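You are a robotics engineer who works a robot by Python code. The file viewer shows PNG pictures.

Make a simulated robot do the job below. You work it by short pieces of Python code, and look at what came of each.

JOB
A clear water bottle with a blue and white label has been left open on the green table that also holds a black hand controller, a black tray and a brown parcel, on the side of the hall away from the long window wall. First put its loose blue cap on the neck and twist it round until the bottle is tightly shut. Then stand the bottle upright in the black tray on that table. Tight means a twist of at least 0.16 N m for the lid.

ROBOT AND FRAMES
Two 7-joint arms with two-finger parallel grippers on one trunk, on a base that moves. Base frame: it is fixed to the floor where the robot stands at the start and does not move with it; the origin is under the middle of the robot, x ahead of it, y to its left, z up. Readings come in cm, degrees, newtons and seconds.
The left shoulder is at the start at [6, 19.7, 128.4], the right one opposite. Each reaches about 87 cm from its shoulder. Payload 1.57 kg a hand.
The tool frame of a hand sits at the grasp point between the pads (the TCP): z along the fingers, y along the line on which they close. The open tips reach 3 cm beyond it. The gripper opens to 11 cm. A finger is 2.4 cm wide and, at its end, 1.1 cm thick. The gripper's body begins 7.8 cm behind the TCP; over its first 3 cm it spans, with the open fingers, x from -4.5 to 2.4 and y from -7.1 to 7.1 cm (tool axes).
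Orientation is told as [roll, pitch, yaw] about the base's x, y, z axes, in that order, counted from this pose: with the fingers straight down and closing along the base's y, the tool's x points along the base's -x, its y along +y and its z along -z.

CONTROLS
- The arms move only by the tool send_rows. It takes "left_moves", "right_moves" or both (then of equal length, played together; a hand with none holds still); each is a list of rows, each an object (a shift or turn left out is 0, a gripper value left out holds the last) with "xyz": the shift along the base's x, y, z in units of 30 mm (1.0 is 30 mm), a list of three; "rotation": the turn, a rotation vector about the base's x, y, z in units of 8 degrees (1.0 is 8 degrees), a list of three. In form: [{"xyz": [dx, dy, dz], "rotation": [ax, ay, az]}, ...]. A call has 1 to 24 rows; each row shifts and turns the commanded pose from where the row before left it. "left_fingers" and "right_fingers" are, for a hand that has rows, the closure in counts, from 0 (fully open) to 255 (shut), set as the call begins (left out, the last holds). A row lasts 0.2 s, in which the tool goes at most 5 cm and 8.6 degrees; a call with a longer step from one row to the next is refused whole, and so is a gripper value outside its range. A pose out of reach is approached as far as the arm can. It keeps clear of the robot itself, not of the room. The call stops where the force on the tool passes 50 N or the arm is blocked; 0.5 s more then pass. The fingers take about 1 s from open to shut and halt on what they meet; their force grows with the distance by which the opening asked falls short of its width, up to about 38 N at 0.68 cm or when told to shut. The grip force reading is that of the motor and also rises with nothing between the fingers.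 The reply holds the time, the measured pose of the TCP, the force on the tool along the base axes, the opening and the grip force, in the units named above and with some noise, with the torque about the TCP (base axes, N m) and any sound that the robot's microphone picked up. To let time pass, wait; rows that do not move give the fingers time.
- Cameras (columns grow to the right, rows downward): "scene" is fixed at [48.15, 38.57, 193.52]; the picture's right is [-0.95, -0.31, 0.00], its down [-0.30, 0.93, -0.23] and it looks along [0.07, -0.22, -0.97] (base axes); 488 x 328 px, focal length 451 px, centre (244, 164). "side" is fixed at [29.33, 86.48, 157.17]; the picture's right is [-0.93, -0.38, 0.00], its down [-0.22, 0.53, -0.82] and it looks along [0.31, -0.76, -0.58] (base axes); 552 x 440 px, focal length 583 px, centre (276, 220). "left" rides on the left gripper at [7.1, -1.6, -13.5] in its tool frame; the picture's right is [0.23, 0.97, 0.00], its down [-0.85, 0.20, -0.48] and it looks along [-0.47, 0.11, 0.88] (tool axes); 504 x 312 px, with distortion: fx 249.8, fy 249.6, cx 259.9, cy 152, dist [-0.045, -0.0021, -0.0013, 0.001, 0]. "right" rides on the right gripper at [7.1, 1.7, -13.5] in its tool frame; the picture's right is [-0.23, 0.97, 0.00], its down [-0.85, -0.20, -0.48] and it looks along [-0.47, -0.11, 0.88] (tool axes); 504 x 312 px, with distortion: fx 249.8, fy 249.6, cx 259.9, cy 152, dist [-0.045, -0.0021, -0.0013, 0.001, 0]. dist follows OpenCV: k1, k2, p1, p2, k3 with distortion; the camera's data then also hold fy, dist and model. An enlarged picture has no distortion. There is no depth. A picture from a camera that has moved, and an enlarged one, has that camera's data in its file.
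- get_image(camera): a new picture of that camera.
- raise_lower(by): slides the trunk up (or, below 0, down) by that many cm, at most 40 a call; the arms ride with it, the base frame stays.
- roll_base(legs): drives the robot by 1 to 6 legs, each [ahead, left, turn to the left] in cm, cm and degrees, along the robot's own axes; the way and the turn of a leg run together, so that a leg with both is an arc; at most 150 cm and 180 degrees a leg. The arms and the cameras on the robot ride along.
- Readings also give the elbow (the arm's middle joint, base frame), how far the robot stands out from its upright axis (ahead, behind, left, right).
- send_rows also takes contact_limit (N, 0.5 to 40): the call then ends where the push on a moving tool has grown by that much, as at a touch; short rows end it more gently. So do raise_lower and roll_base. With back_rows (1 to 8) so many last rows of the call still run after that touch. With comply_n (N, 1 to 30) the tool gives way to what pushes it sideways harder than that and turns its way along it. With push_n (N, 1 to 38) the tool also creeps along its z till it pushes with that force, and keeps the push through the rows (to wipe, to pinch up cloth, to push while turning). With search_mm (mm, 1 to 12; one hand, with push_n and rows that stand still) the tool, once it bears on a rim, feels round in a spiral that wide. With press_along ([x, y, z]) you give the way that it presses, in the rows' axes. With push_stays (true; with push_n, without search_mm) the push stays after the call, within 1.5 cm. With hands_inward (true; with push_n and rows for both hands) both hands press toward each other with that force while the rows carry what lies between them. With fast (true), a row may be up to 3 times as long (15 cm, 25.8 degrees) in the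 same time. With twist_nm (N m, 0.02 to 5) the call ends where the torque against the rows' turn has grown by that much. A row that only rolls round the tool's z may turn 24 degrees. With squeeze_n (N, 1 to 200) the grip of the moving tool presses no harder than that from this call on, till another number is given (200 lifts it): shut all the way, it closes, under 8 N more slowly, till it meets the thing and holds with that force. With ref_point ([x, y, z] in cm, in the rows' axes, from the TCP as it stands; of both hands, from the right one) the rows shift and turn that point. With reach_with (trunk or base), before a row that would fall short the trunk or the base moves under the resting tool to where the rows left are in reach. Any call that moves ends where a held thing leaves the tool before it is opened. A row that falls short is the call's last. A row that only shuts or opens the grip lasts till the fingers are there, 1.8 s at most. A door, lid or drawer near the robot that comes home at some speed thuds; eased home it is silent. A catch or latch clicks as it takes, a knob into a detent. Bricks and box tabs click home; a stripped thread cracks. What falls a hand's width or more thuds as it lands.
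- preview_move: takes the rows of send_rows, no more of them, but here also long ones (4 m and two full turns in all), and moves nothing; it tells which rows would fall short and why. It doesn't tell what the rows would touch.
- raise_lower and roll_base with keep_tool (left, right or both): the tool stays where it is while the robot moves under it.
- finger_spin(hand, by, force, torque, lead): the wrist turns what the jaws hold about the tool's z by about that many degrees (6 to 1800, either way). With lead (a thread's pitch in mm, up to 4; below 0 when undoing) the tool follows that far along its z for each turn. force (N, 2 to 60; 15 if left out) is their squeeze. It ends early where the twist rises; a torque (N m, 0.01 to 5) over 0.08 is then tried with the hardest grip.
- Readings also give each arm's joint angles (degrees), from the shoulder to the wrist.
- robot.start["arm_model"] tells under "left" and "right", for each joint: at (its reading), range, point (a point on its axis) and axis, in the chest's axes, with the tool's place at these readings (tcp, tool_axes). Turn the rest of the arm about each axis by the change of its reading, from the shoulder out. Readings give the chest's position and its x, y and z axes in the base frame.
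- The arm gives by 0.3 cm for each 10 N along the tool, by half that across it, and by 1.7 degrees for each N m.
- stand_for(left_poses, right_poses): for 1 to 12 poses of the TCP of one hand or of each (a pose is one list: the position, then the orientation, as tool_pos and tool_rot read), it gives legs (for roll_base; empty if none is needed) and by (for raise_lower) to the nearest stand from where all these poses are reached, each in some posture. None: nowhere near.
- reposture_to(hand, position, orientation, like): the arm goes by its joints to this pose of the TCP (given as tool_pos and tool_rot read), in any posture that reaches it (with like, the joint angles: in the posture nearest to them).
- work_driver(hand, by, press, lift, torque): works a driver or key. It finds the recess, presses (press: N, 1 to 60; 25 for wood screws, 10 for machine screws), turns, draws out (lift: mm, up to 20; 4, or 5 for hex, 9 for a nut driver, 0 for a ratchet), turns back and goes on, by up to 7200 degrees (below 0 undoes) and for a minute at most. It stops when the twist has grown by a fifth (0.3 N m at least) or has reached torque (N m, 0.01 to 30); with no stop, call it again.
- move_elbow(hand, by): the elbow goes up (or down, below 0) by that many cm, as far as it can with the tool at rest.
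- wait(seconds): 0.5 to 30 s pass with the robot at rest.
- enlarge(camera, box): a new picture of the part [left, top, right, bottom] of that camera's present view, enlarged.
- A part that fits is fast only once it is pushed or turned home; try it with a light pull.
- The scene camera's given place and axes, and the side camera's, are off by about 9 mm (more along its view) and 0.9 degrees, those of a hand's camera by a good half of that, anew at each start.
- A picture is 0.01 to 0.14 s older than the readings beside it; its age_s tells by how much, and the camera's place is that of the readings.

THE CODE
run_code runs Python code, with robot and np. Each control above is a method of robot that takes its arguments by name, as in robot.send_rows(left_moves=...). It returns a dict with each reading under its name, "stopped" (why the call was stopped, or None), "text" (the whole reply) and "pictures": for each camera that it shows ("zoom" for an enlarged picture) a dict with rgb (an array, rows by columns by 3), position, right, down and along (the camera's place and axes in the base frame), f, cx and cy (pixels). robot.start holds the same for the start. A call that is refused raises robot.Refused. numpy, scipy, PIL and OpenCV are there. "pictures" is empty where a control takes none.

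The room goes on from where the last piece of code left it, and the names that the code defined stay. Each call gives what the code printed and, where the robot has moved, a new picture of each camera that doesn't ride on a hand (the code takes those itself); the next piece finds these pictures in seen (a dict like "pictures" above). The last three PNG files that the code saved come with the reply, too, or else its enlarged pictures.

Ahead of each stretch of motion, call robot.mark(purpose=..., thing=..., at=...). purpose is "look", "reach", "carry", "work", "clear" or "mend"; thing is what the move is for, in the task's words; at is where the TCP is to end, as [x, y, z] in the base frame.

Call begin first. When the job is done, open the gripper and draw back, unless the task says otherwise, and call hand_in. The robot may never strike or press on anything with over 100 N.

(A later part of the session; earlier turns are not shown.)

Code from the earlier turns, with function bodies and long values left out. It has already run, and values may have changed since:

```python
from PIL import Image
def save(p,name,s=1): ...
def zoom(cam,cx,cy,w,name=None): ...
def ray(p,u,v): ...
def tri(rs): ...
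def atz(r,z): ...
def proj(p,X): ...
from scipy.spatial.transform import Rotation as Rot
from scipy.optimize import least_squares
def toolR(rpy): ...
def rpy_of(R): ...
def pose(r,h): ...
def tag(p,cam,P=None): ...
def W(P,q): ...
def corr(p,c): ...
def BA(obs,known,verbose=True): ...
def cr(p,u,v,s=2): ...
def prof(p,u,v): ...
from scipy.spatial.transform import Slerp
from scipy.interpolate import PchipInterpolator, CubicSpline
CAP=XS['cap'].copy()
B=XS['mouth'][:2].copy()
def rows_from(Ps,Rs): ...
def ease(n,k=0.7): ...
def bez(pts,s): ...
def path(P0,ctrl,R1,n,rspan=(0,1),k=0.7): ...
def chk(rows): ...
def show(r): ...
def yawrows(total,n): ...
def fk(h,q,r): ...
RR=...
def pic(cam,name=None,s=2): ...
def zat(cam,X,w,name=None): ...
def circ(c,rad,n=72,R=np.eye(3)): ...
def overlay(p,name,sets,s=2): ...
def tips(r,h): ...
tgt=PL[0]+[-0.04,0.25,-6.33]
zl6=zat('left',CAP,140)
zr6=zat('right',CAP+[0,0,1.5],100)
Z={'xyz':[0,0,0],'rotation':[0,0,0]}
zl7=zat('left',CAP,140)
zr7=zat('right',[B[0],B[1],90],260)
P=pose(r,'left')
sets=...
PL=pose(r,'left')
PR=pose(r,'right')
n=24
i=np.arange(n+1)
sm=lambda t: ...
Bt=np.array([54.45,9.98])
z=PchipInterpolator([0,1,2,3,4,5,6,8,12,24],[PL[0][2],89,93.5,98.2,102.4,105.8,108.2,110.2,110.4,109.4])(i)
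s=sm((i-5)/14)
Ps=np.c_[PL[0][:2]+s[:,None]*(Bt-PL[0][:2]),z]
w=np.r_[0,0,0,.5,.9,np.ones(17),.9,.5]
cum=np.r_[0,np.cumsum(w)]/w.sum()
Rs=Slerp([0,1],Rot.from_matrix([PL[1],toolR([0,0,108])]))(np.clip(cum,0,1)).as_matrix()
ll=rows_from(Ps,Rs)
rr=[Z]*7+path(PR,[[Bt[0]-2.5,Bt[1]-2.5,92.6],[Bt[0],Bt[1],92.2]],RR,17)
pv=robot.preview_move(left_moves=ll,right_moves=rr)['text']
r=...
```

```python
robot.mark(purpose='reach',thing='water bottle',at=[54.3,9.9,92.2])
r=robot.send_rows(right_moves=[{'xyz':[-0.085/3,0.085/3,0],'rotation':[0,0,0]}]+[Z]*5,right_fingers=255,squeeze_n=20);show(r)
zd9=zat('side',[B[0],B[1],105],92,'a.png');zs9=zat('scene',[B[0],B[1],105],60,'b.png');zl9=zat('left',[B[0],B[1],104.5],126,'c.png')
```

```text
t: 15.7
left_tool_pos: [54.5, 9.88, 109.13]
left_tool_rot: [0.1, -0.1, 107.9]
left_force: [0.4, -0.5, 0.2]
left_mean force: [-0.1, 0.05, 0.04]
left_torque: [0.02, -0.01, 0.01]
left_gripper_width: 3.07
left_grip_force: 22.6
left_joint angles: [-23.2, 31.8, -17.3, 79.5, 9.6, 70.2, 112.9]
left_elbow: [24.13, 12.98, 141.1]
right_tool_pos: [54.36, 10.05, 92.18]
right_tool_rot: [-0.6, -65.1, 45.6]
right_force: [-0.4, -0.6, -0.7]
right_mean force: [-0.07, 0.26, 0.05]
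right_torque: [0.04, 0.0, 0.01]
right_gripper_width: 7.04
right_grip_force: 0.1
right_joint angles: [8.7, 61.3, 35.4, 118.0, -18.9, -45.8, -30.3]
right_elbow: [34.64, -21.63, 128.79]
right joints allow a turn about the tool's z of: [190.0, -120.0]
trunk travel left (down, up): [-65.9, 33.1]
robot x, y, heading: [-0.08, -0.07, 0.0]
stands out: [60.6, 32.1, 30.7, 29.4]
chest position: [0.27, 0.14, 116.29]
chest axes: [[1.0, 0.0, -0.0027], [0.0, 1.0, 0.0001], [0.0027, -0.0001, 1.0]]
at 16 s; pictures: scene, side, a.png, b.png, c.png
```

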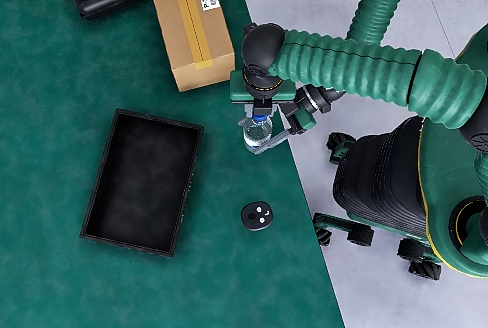

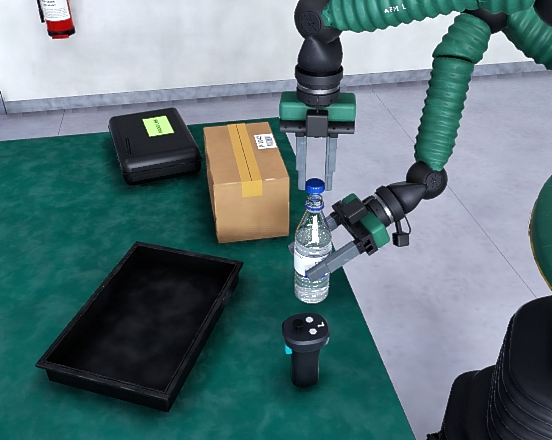

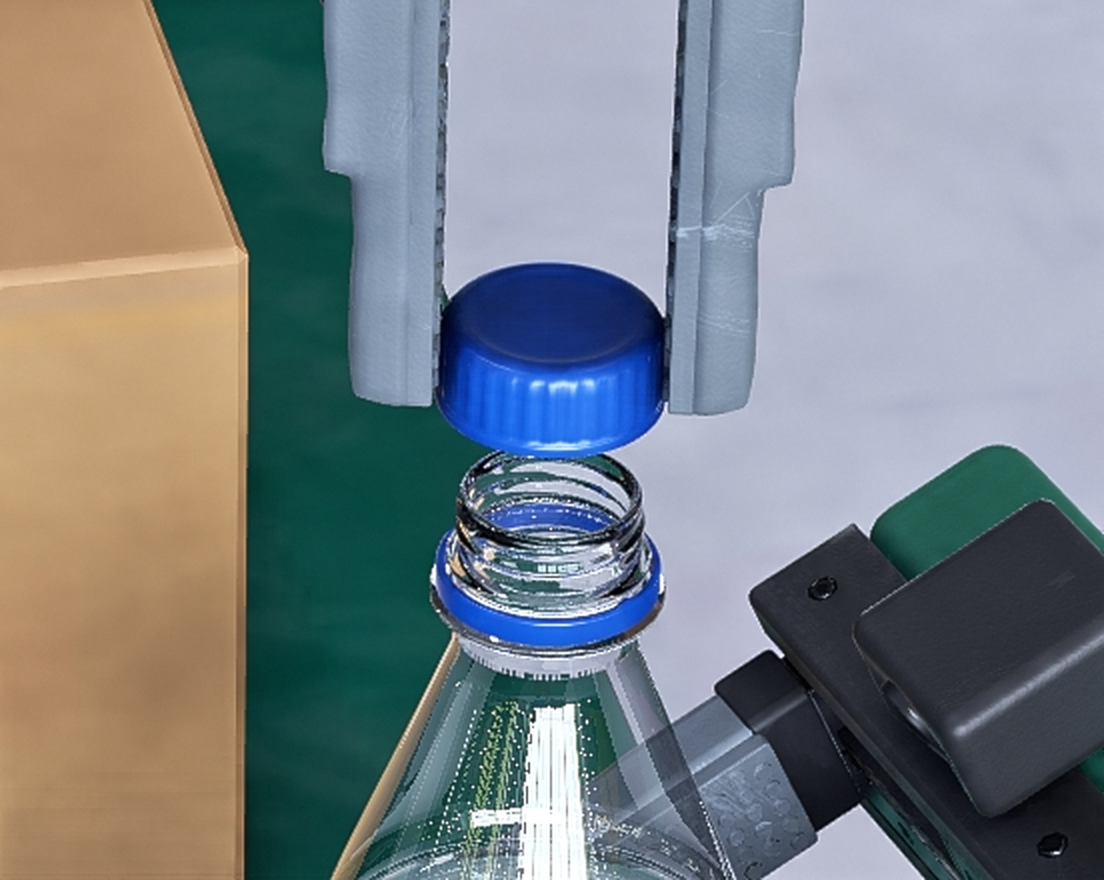

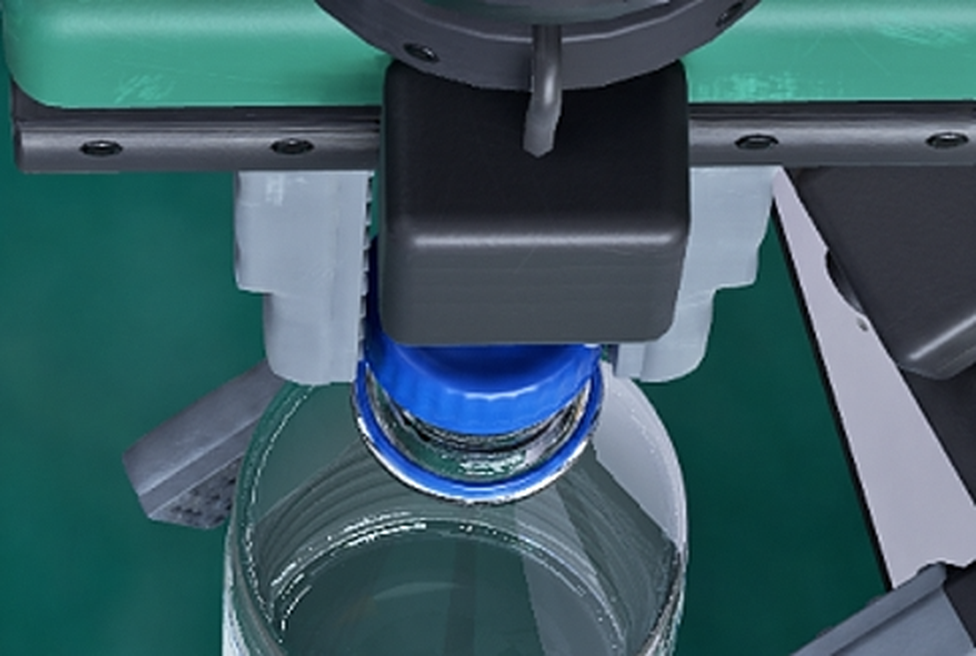

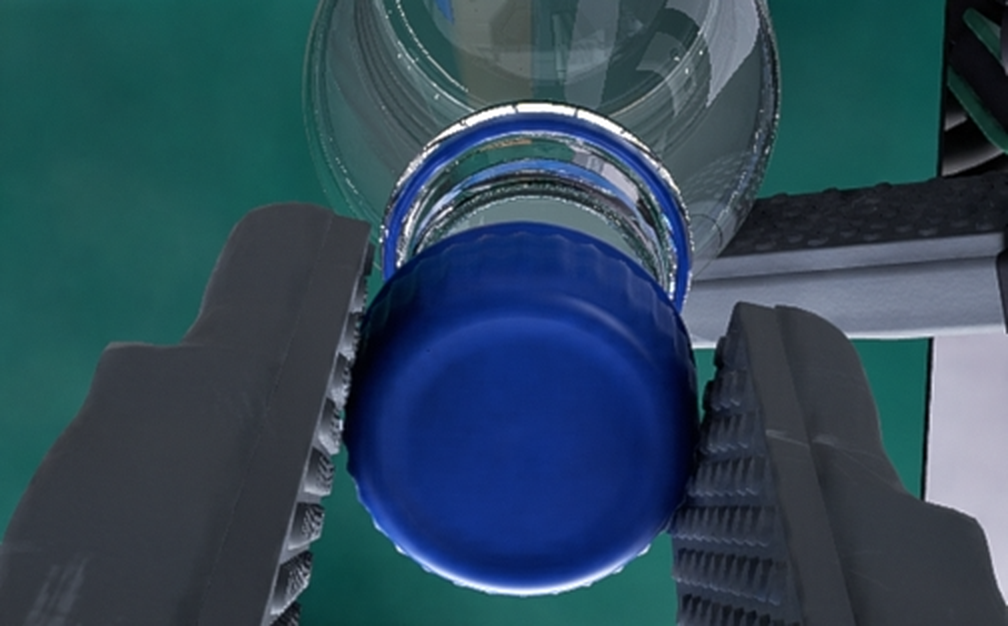

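```python
r=robot.send_rows(right_moves=[Z],right_fingers=255);show(r)
zd9=zat('side',[B[0],B[1],105],92,'a.png');zs9=zat('scene',[B[0],B[1],105],60,'b.png');zl9=zat('left',[B[0],B[1],104.5],126,'c.png')
```

```text
t: 16.3
left_tool_pos: [54.49, 9.85, 109.14]
left_tool_rot: [0.1, -0.1, 107.9]
left_force: [-0.6, -0.2, -1.1]
left_mean force: [-0.1, 0.3, 0.12]
left_torque: [0.0, -0.05, 0.02]
left_gripper_width: 3.07
left_grip_force: 22.6
left_joint angles: [-23.2, 31.8, -17.3, 79.5, 9.6, 70.2, 112.9]
left_elbow: [24.13, 12.98, 141.1]
right_tool_pos: [54.35, 9.83, 92.12]
right_tool_rot: [-0.3, -65.1, 45.4]
right_force: [1.5, -1.7, 2.6]
right_mean force: [0.91, -1.4, 1.91]
right_torque: [0.0, -0.04, -0.03]
right_gripper_width: 6.28
right_grip_force: 18.6
right_joint angles: [8.7, 61.3, 35.4, 117.9, -18.9, -45.7, -30.2]
right_elbow: [34.64, -21.63, 128.79]
right joints allow a turn about the tool's z of: [190.0, -120.0]
trunk travel left (down, up): [-65.9, 33.1]
robot x, y, heading: [-0.08, -0.07, 0.0]
stands out: [60.6, 32.1, 30.7, 29.4]
chest position: [0.26, 0.11, 116.3]
chest axes: [[1.0, 0.0, -0.0026], [0.0, 1.0, 0.0003], [0.0026, -0.0003, 1.0]]
at 16 s; pictures: scene, side, a.png, b.png, c.png
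```

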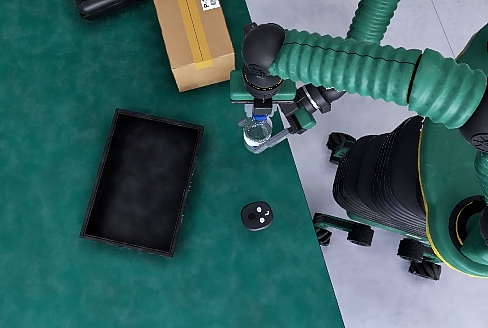

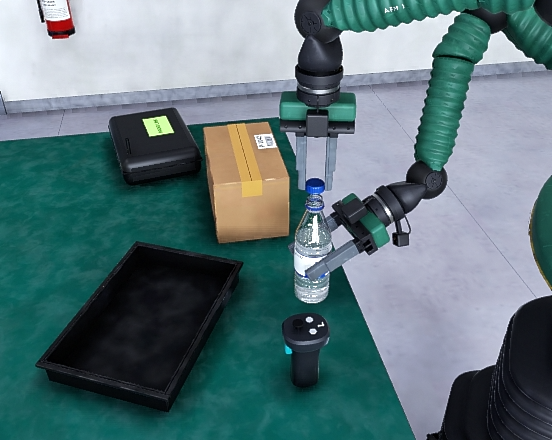

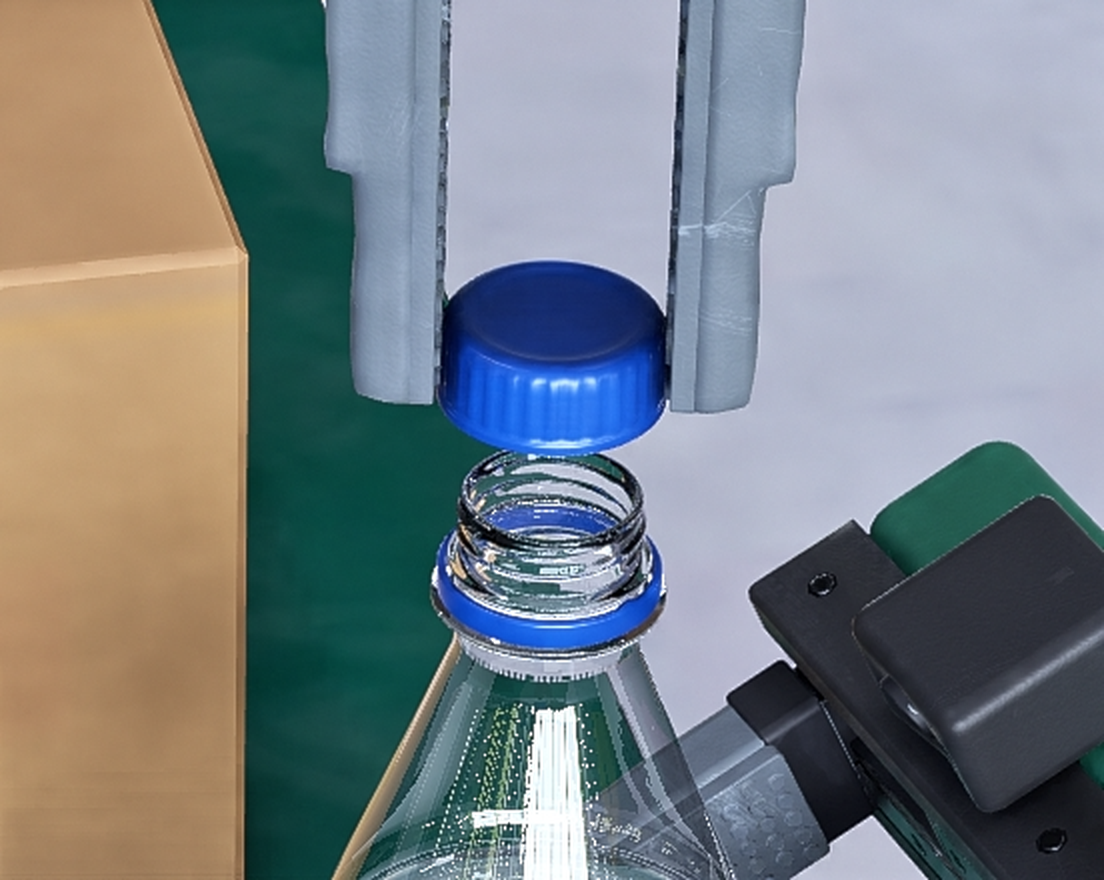

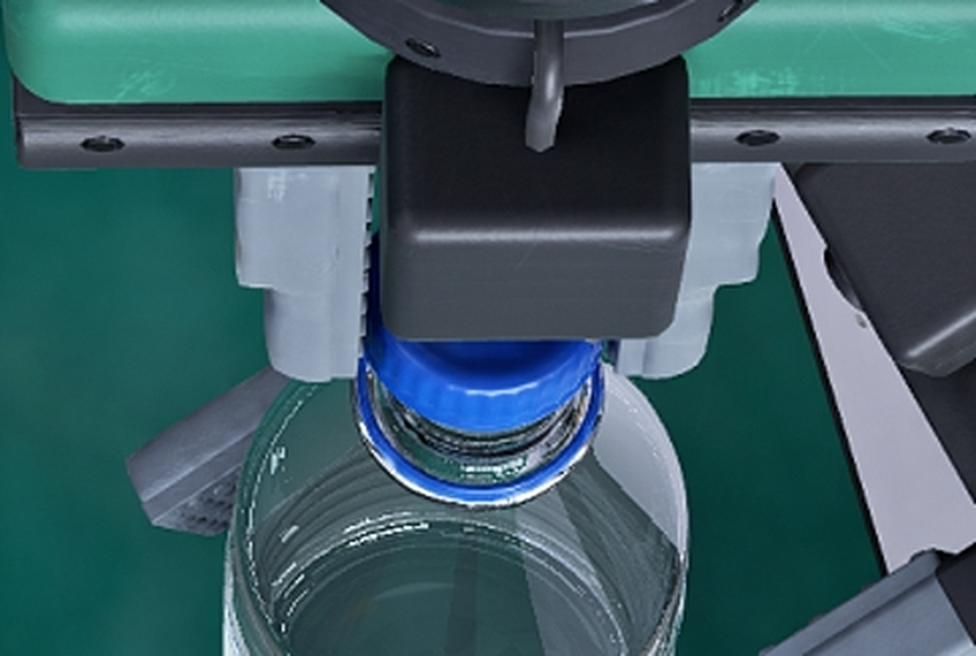

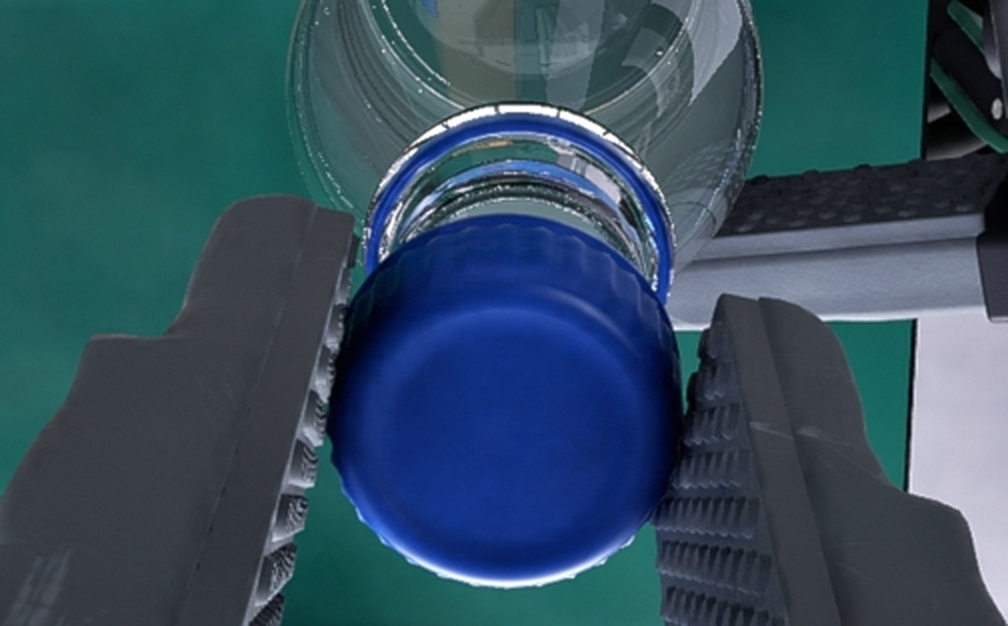

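```python
def fitcirc(o,c0,r0,fixr=False):
    def res(x):
        out=[]
        for p,pts in o:
            for u,v in pts: out.append(np.linalg.norm(atz(cr(p,u,v),x[2])[:2]-x[:2])-x[3])
        out.append((x[3]-r0)*(10 if fixr else 0.3))
        return out
    s=least_squares(res,np.r_[c0,r0],loss='soft_l1',f_scale=0.03);return s.x,np.round(s.fun,2)
oc=[(zd9,[(438,392),(490,446),(553,456),(615,447),(669,393)]),(zs9,[(400,405),(440,425),(480,431),(525,423),(570,398)]),(zl9,[(380,266),(430,229),(510,213),(580,228),(640,272),(666,304)])]
of=[(zd9,[(431,590),(549,656),(668,592)]),(zs9,[(352,390),(375,455),(420,493),(478,507),(540,492),(585,450),(606,385)]),(zl9,[(362,250),(440,124),(520,101),(600,122),(660,190),(677,255)])]
cc,e=fitcirc(oc,[54.5,9.9,106],1.55);print(cc,e)
cf,e=fitcirc(of,[54.5,9.9,102.5],1.63);print(cf,e)
print(atz(cr(zd9,551,500),104.12))
sets=[(circ(cc[:3],cc[3],48),'red'),(circ(cf[:3],cf[3],48),'yellow'),(circ([cf[0],cf[1],104.12],1.27,48),'magenta')]
for z_,n_ in((zd9,'a.png'),(zs9,'b.png'),(zl9,'c.png')): overlay(z_,n_,sets)
```

```text
[ 54.4507491   10.01896181 105.80748868   1.55182279] [ 0.05  0.06  0.   -0.03 -0.    0.03  0.   -0.02 -0.03 -0.01 -0.09 -0.06
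 -0.03  0.01  0.04  0.09  0.  ]
[ 54.40258411   9.92455613 102.52786052   1.6139741 ] [ 0.09  0.01 -0.02  0.04  0.02 -0.   -0.02 -0.02 -0.03  0.02 -0.03 -0.09
 -0.05  0.    0.03  0.09 -0.  ]
[ 54.43261548  10.09628935 104.12      ]
at 16 s; pictures: a.png, b.png, c.png
```

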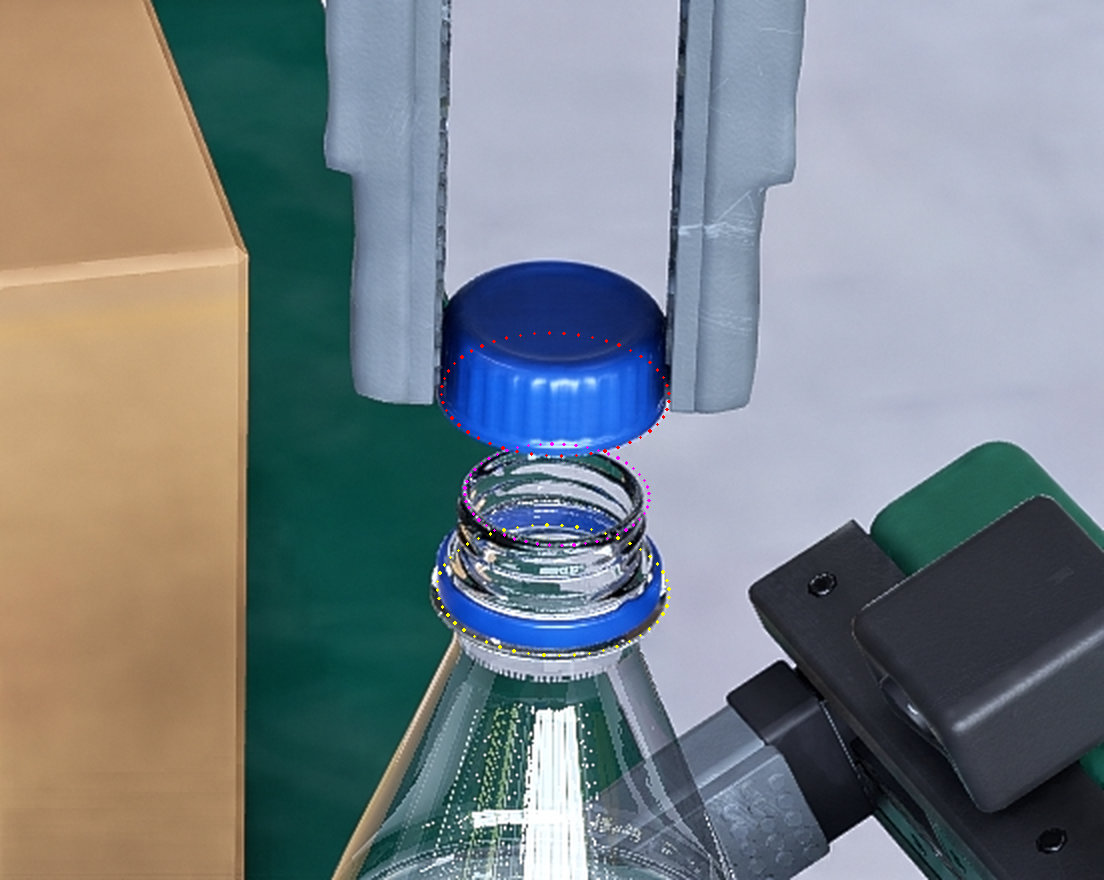

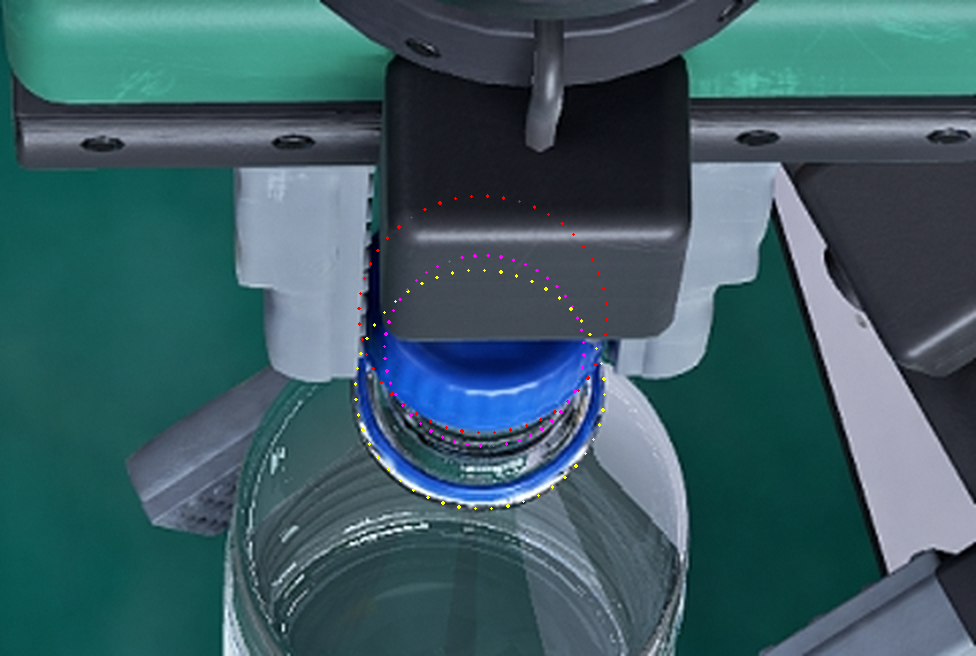

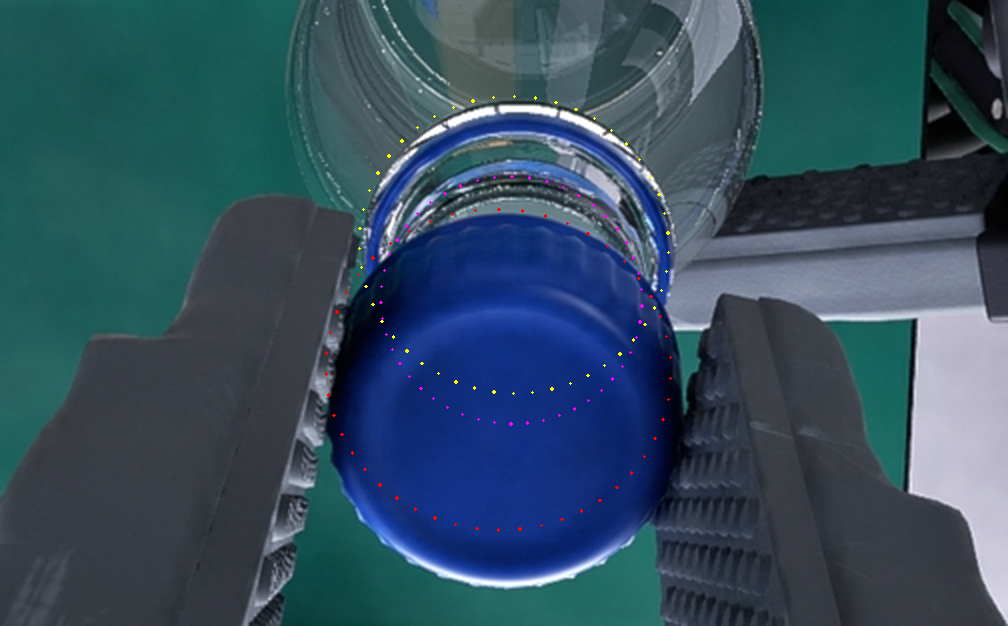

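```python
robot.mark(purpose='carry',thing='blue cap',at=[54.47,9.82,106.9])
def sh(x,y,z): return {'xyz':[x/3,y/3,z/3],'rotation':[0,0,0]}
ll=[sh(-0.01,-0.015,-0.45)]*3+[sh(0,0,-0.3)]+[sh(0,0,-0.18)]*6
r=robot.send_rows(left_moves=ll,contact_limit=3);show(r)
zd10=zat('side',[B[0],B[1],105],92,'a.png');zl10=zat('left',[B[0],B[1],104.5],126,'c.png')
```

```text
t: 18.7
left_tool_pos: [54.47, 9.96, 107.0]
left_tool_rot: [0.4, -0.1, 107.9]
left_force: [-1.3, -1.0, 1.5]
left_torque: [-0.07, 0.09, 0.0]
left_gripper_width: 3.07
left_grip_force: 22.5
left_joint angles: [-23.0, 33.2, -17.0, 81.7, 10.2, 66.9, 112.5]
left_elbow: [24.95, 12.9, 140.68]
right_tool_pos: [54.34, 9.86, 92.12]
right_tool_rot: [-0.3, -65.0, 45.4]
right_force: [1.9, -0.4, 1.1]
right_torque: [-0.04, -0.04, 0.01]
right_gripper_width: 6.25
right_grip_force: 19.6
right_joint angles: [8.6, 61.3, 35.4, 117.9, -18.8, -45.6, -30.2]
right_elbow: [34.64, -21.63, 128.79]
left joints allow a turn about the tool's z of: [330.0, -60.0]
trunk travel left (down, up): [-65.9, 33.1]
robot x, y, heading: [-0.08, -0.07, 0.0]
stands out: [60.6, 32.1, 30.7, 29.4]
chest position: [0.24, 0.1, 116.29]
chest axes: [[1.0, 0.0, -0.0024], [0.0, 1.0, 0.0005], [0.0024, -0.0005, 1.0]]
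stopped in row 9 (left hand): the force on the tool changed by as much as was asked; the commanded pose now lies on the row's line, as far along as the tool got
at 19 s; pictures: scene, side, a.png, c.png
```

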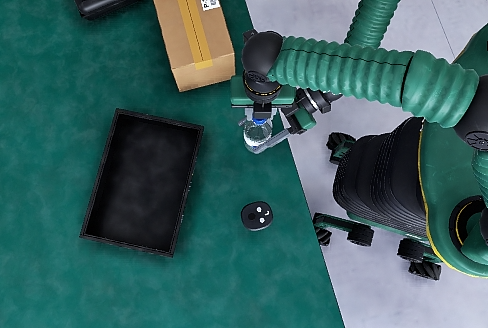

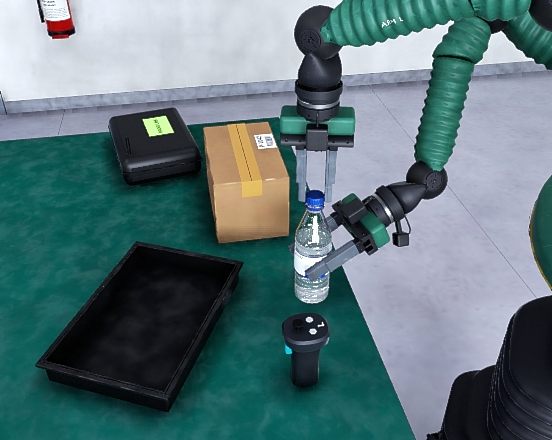

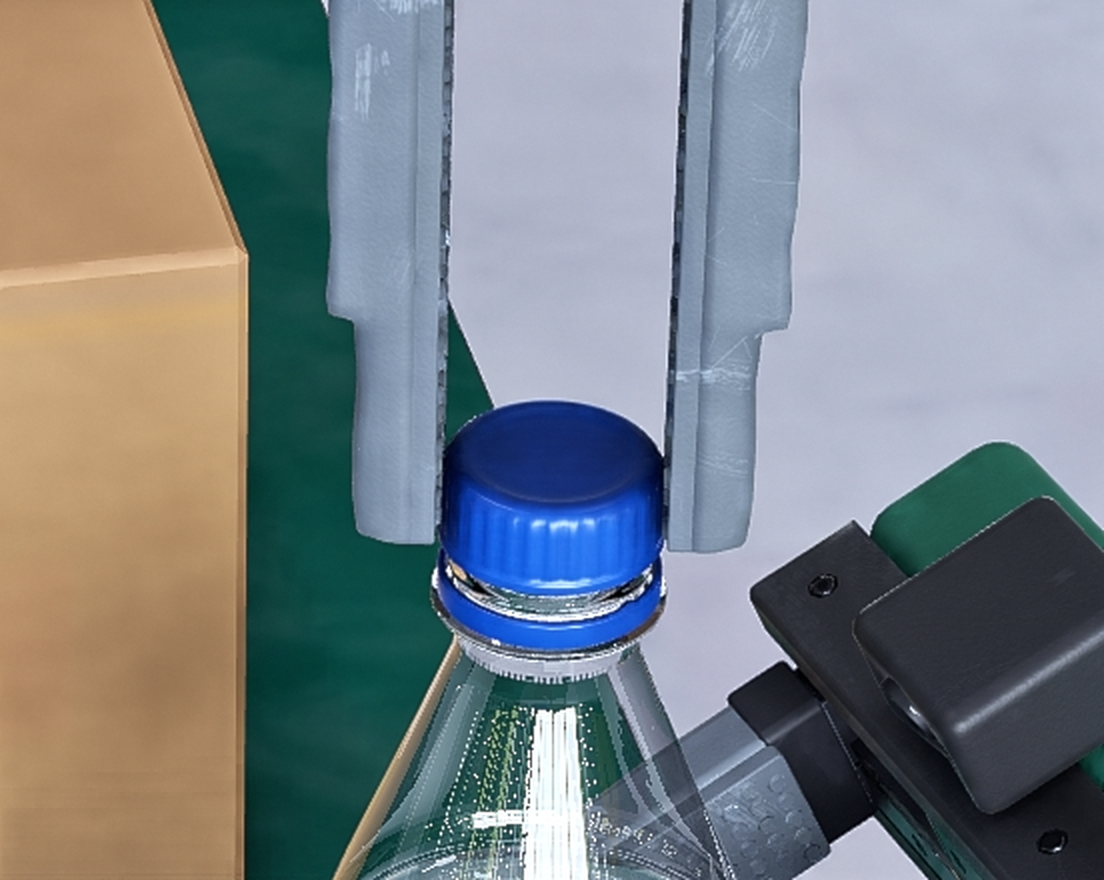

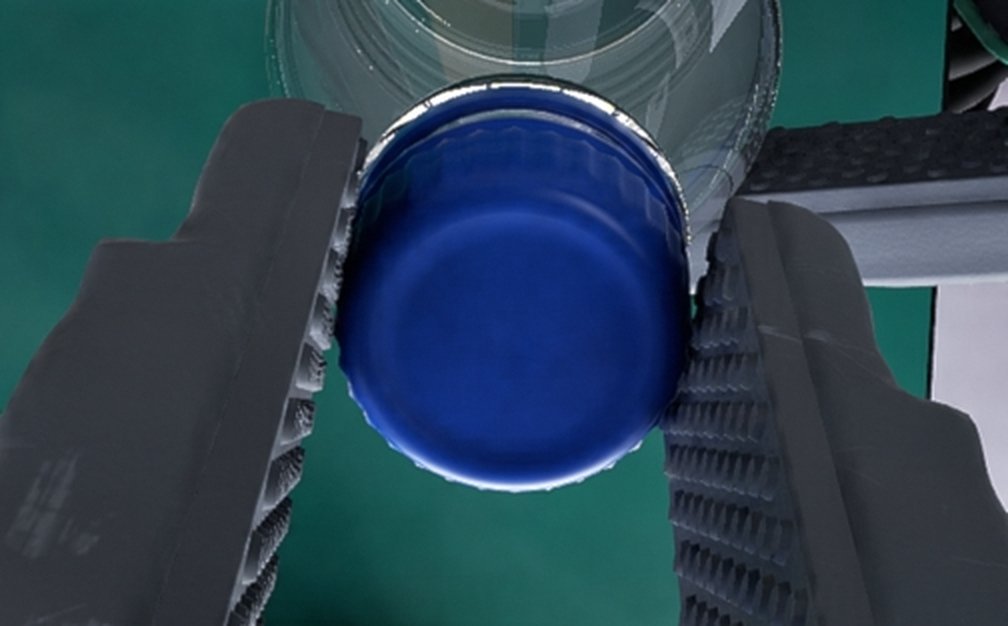

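```python
robot.mark(purpose='work',thing='blue cap',at=[54.47,9.95,106.7])
degs=[8,14]+[20]*14+[12,6]
ll=[{'xyz':[0,0,0],'rotation':[0,0,-d/8]} for d in degs]
print(sum(degs),robot.preview_move(left_moves=ll)['text'])
r=robot.send_rows(left_moves=ll,push_n=4,twist_nm=0.2);show(r)
zd11=zat('side',[B[0],B[1],105],92,'a.png');zl11=zat('left',[B[0],B[1],104.5],126,'c.png');R3=pic('right','b.png')
```

```text
320 every row is in reach
t: 22.3
left_tool_pos: [54.6, 9.98, 106.73]
left_tool_rot: [-0.1, -0.2, -157.7]
left_force: [-1.2, 0.4, 2.0]
left_torque: [0.14, 0.12, -0.21]
left_gripper_width: 3.04
left_grip_force: 23.3
left_joint angles: [12.7, 37.1, 36.9, 81.7, -22.9, 68.8, -130.7]
left_elbow: [26.85, 22.21, 139.73]
right_tool_pos: [54.39, 9.81, 92.11]
right_tool_rot: [0.6, -65.3, 44.7]
right_force: [2.1, 1.6, -0.2]
right_torque: [-0.1, -0.01, 0.28]
right_gripper_width: 6.14
right_grip_force: 19.1
right_joint angles: [9.2, 61.5, 35.7, 117.8, -19.8, -45.4, -29.7]
right_elbow: [34.52, -22.31, 128.63]
left joints allow a turn about the tool's z of: [60.0, -320.0]
trunk travel left (down, up): [-65.9, 33.1]
robot x, y, heading: [-0.08, -0.07, 0.0]
stands out: [63.0, 32.1, 30.7, 29.4]
chest position: [0.2, -0.05, 116.31]
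chest axes: [[1.0, 0.0, -0.0028], [0.0, 1.0, 0.0002], [0.0028, -0.0002, 1.0]]
stopped in row 16 (left hand): the torque grew by the amount asked; the commanded pose is now the measured one
at 22 s; pictures: scene, side, a.png, c.png, b.png
```

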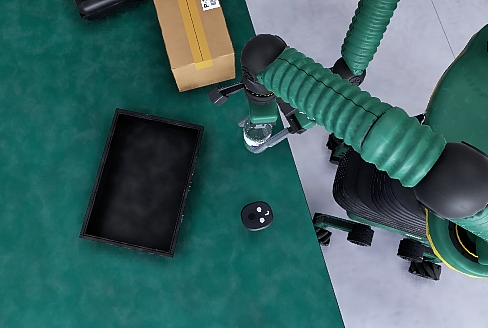

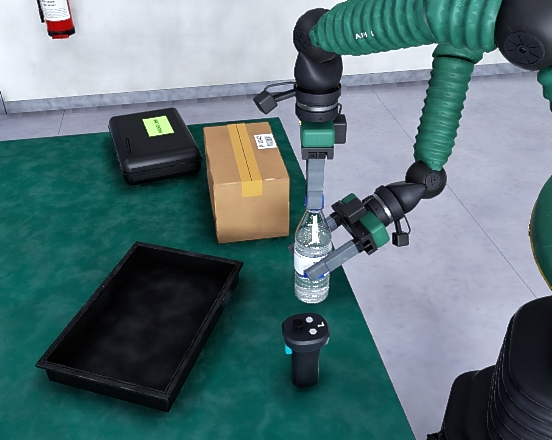

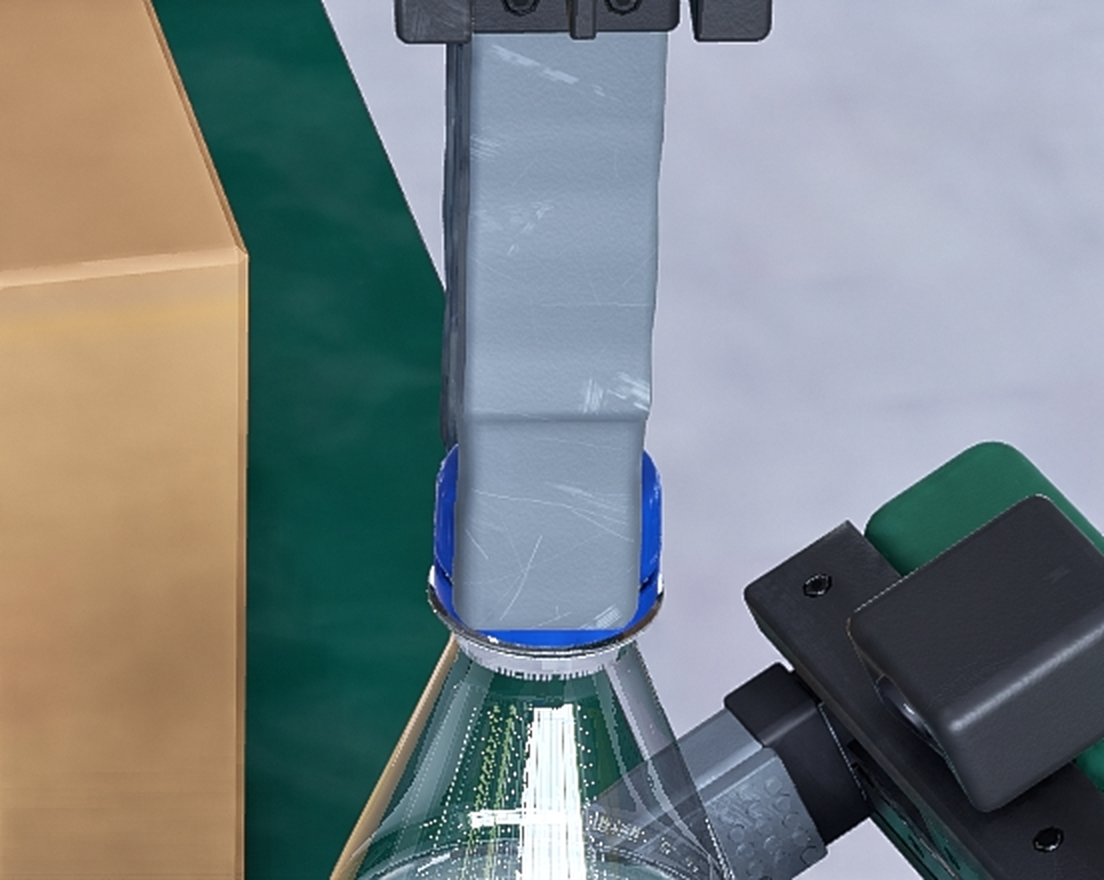

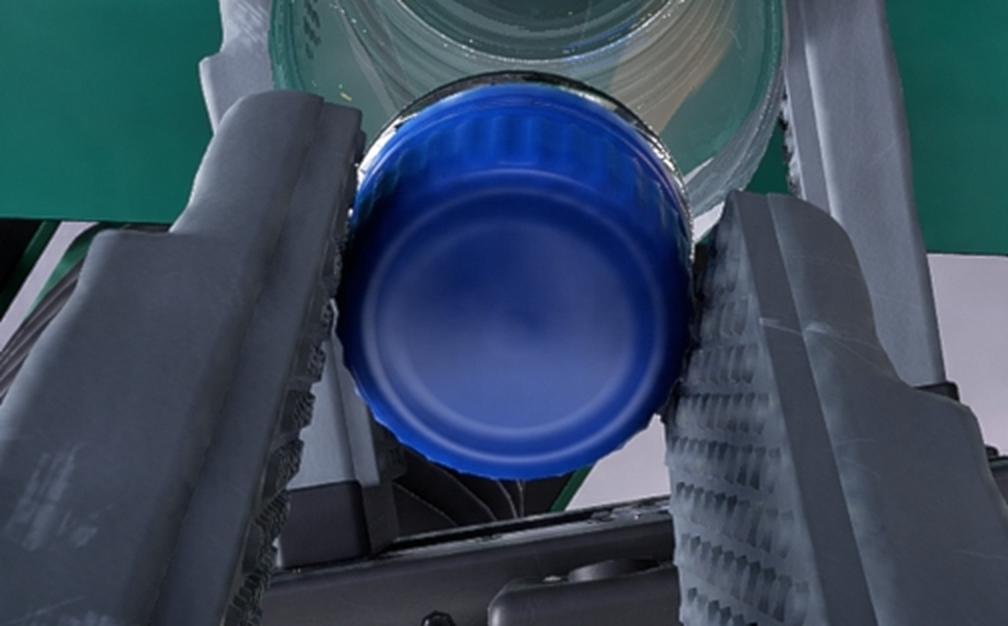

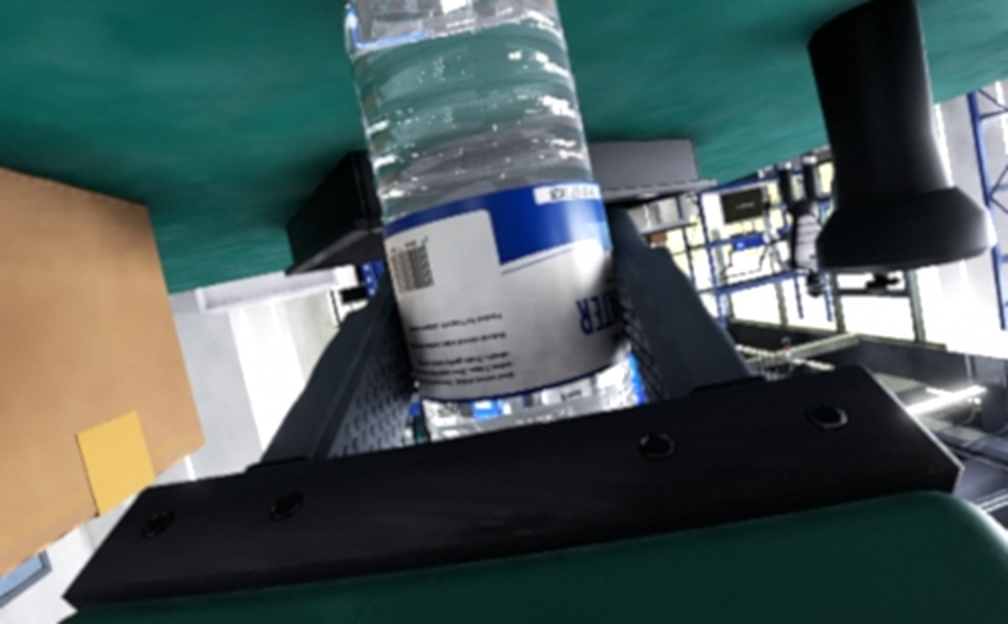

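```python
robot.mark(purpose='work',thing='blue cap',at=[54.6,9.98,106.7])
ll=[{'xyz':[0,0,0],'rotation':[0,0,-1.0/8]} for d in range(4)]
r=robot.send_rows(left_moves=ll);show(r)
```

```text
t: 23.5
left_tool_pos: [54.6, 9.84, 106.6]
left_tool_rot: [-0.2, -0.2, -160.6]
left_force: [-0.6, -1.0, 1.8]
left_torque: [0.04, 0.02, 0.23]
left_gripper_width: 3.04
left_grip_force: 22.7
left_joint angles: [12.9, 37.4, 37.4, 81.6, -23.4, 69.1, -133.3]
left_elbow: [26.87, 22.24, 139.36]
right_tool_pos: [54.4, 9.96, 92.2]
right_tool_rot: [0.4, -65.1, 44.1]
right_force: [0.2, 3.2, -0.8]
right_torque: [-0.13, -0.09, -0.22]
right_gripper_width: 6.14
right_grip_force: 18.8
right_joint angles: [8.5, 61.3, 35.4, 118.1, -18.0, -46.4, -30.2]
right_elbow: [34.31, -21.83, 128.81]
left joints allow a turn about the tool's z of: [60.0, -320.0]
trunk travel left (down, up): [-65.9, 33.1]
robot x, y, heading: [-0.08, -0.07, 0.0]
stands out: [63.3, 32.1, 30.7, 29.4]
chest position: [0.33, 0.14, 116.28]
chest axes: [[1.0, 0.0, -0.0029], [0.0, 1.0, -0.0006], [0.0029, 0.0006, 1.0]]
at 23 s; pictures: scene, side
```

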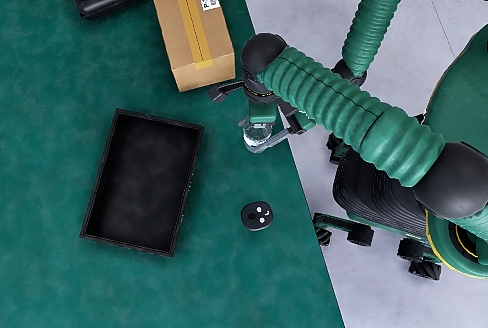

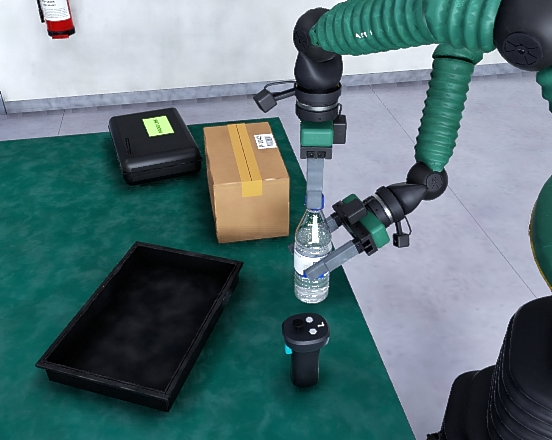

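```python
ll=[{'xyz':[0,0,0],'rotation':[0,0,-1.0/8]} for d in range(2)]
r=robot.send_rows(left_moves=ll);show(r)
zd12=zat('side',[B[0],B[1],104],92,'a.png');zl12=zat('left',[B[0],B[1],104.5],126,'c.png');R4=pic('right','b.png')
```

```text
t: 24.4
left_tool_pos: [54.57, 9.87, 106.6]
left_tool_rot: [-0.5, -0.2, -163.0]
left_force: [-0.7, 0.0, -1.3]
left_torque: [0.32, 0.03, 0.24]
left_gripper_width: 3.04
left_grip_force: 23.2
left_joint angles: [13.1, 37.4, 37.9, 81.7, -23.9, 69.2, -135.4]
left_elbow: [26.99, 22.12, 139.44]
right_tool_pos: [54.39, 9.97, 92.2]
right_tool_rot: [-0.1, -65.1, 44.5]
right_force: [-1.4, 1.7, 0.5]
right_torque: [-0.16, -0.09, -0.21]
right_gripper_width: 6.14
right_grip_force: 18.6
right_joint angles: [8.4, 61.2, 35.4, 118.2, -17.9, -46.4, -30.3]
right_elbow: [34.31, -21.83, 128.81]
left joints allow a turn about the tool's z of: [50.0, -330.0]
trunk travel left (down, up): [-65.9, 33.1]
robot x, y, heading: [-0.08, -0.07, 0.0]
stands out: [63.4, 32.1, 30.7, 29.4]
chest position: [0.32, 0.16, 116.27]
chest axes: [[1.0, 0.0, -0.0029], [0.0, 1.0, -0.0008], [0.0029, 0.0008, 1.0]]
at 24 s; pictures: scene, side, a.png, c.png, b.png
```

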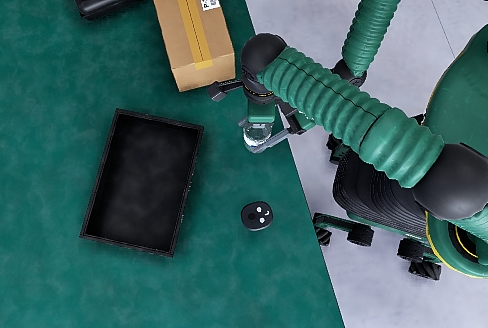

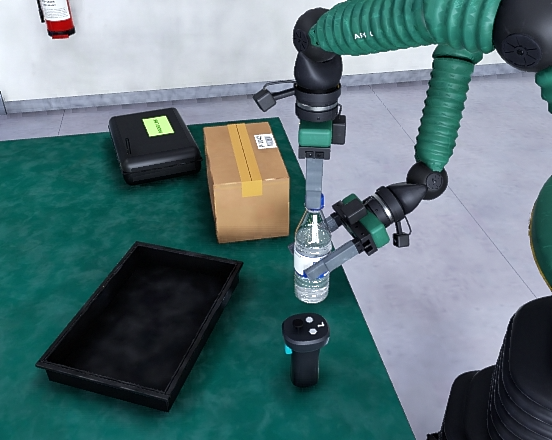

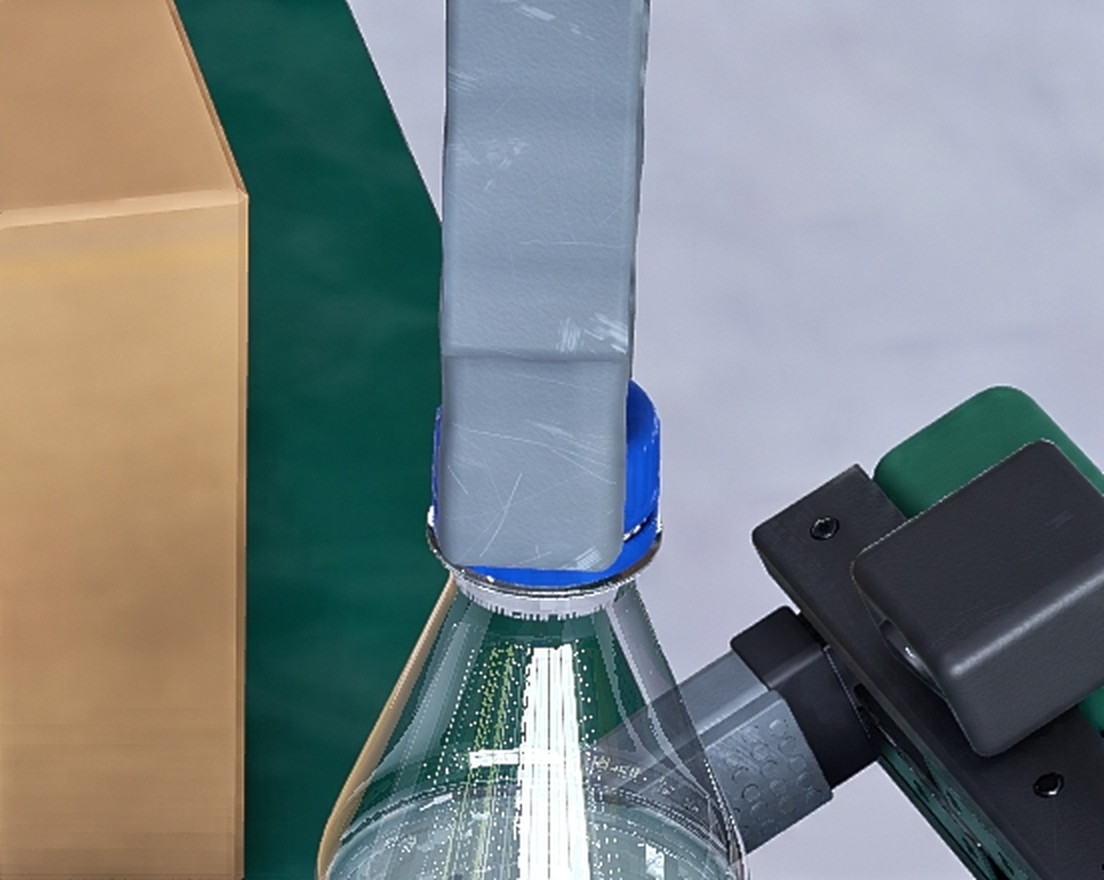

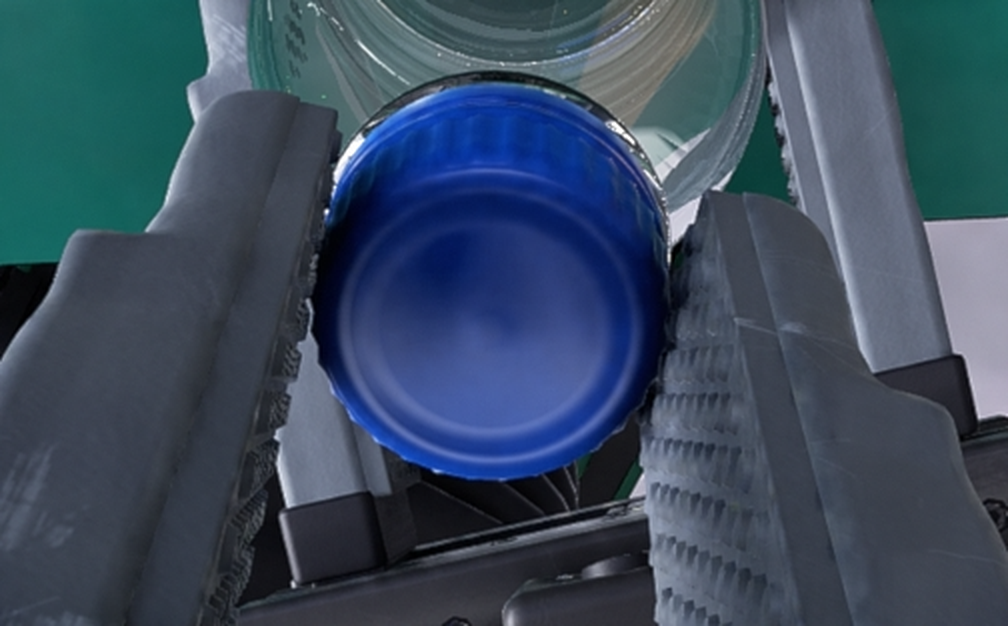

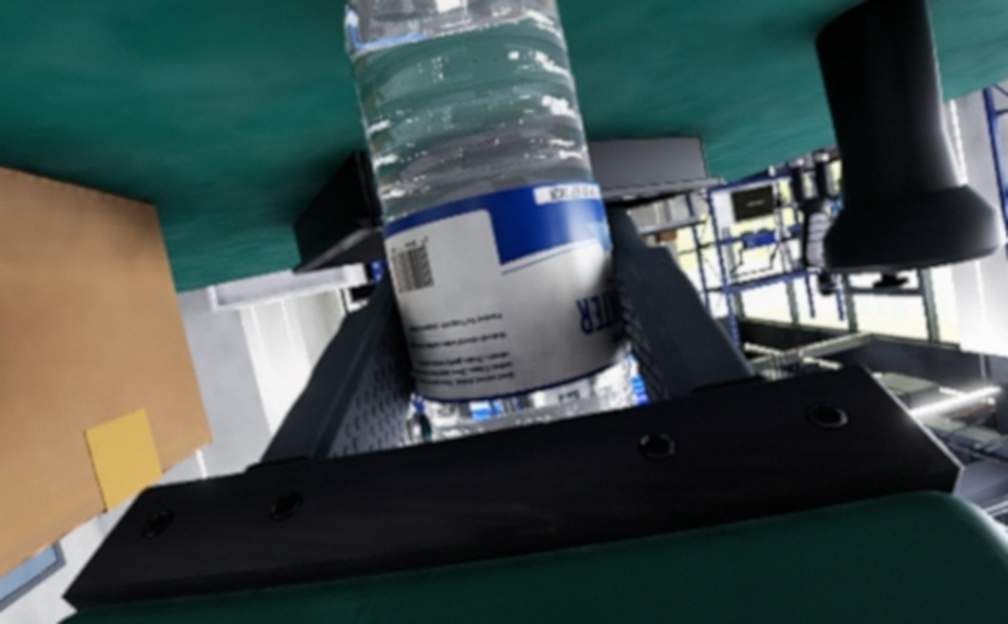

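```python
import cv2
def unwrap(p,ref):
    # same camera rays (hand frame) for both pictures
    a=np.radians(np.arange(20,160,0.15));rad=np.arange(135,200,0.4)
    u=(514+np.outer(rad,np.cos(a)))/2;v=(318+np.outer(rad*0.92,np.sin(a)))/2
    x=(u-ref['cx'])/ref['f'];y=(v-ref['cy'])/ref['f']
    return cv2.remap(np.asarray(p['rgb']).astype(np.uint8),(x*p['f']+p['cx']-.5).astype(np.float32),(y*p['f']+p['cy']-.5).astype(np.float32),cv2.INTER_CUBIC)
im=np.vstack([unwrap(zl11,zl11),unwrap(zl12,zl11)])
Image.fromarray(np.clip(im*1.6,0,255).astype(np.uint8)).save('a.png')
```

```text
at 24 s; pictures: a.png
```

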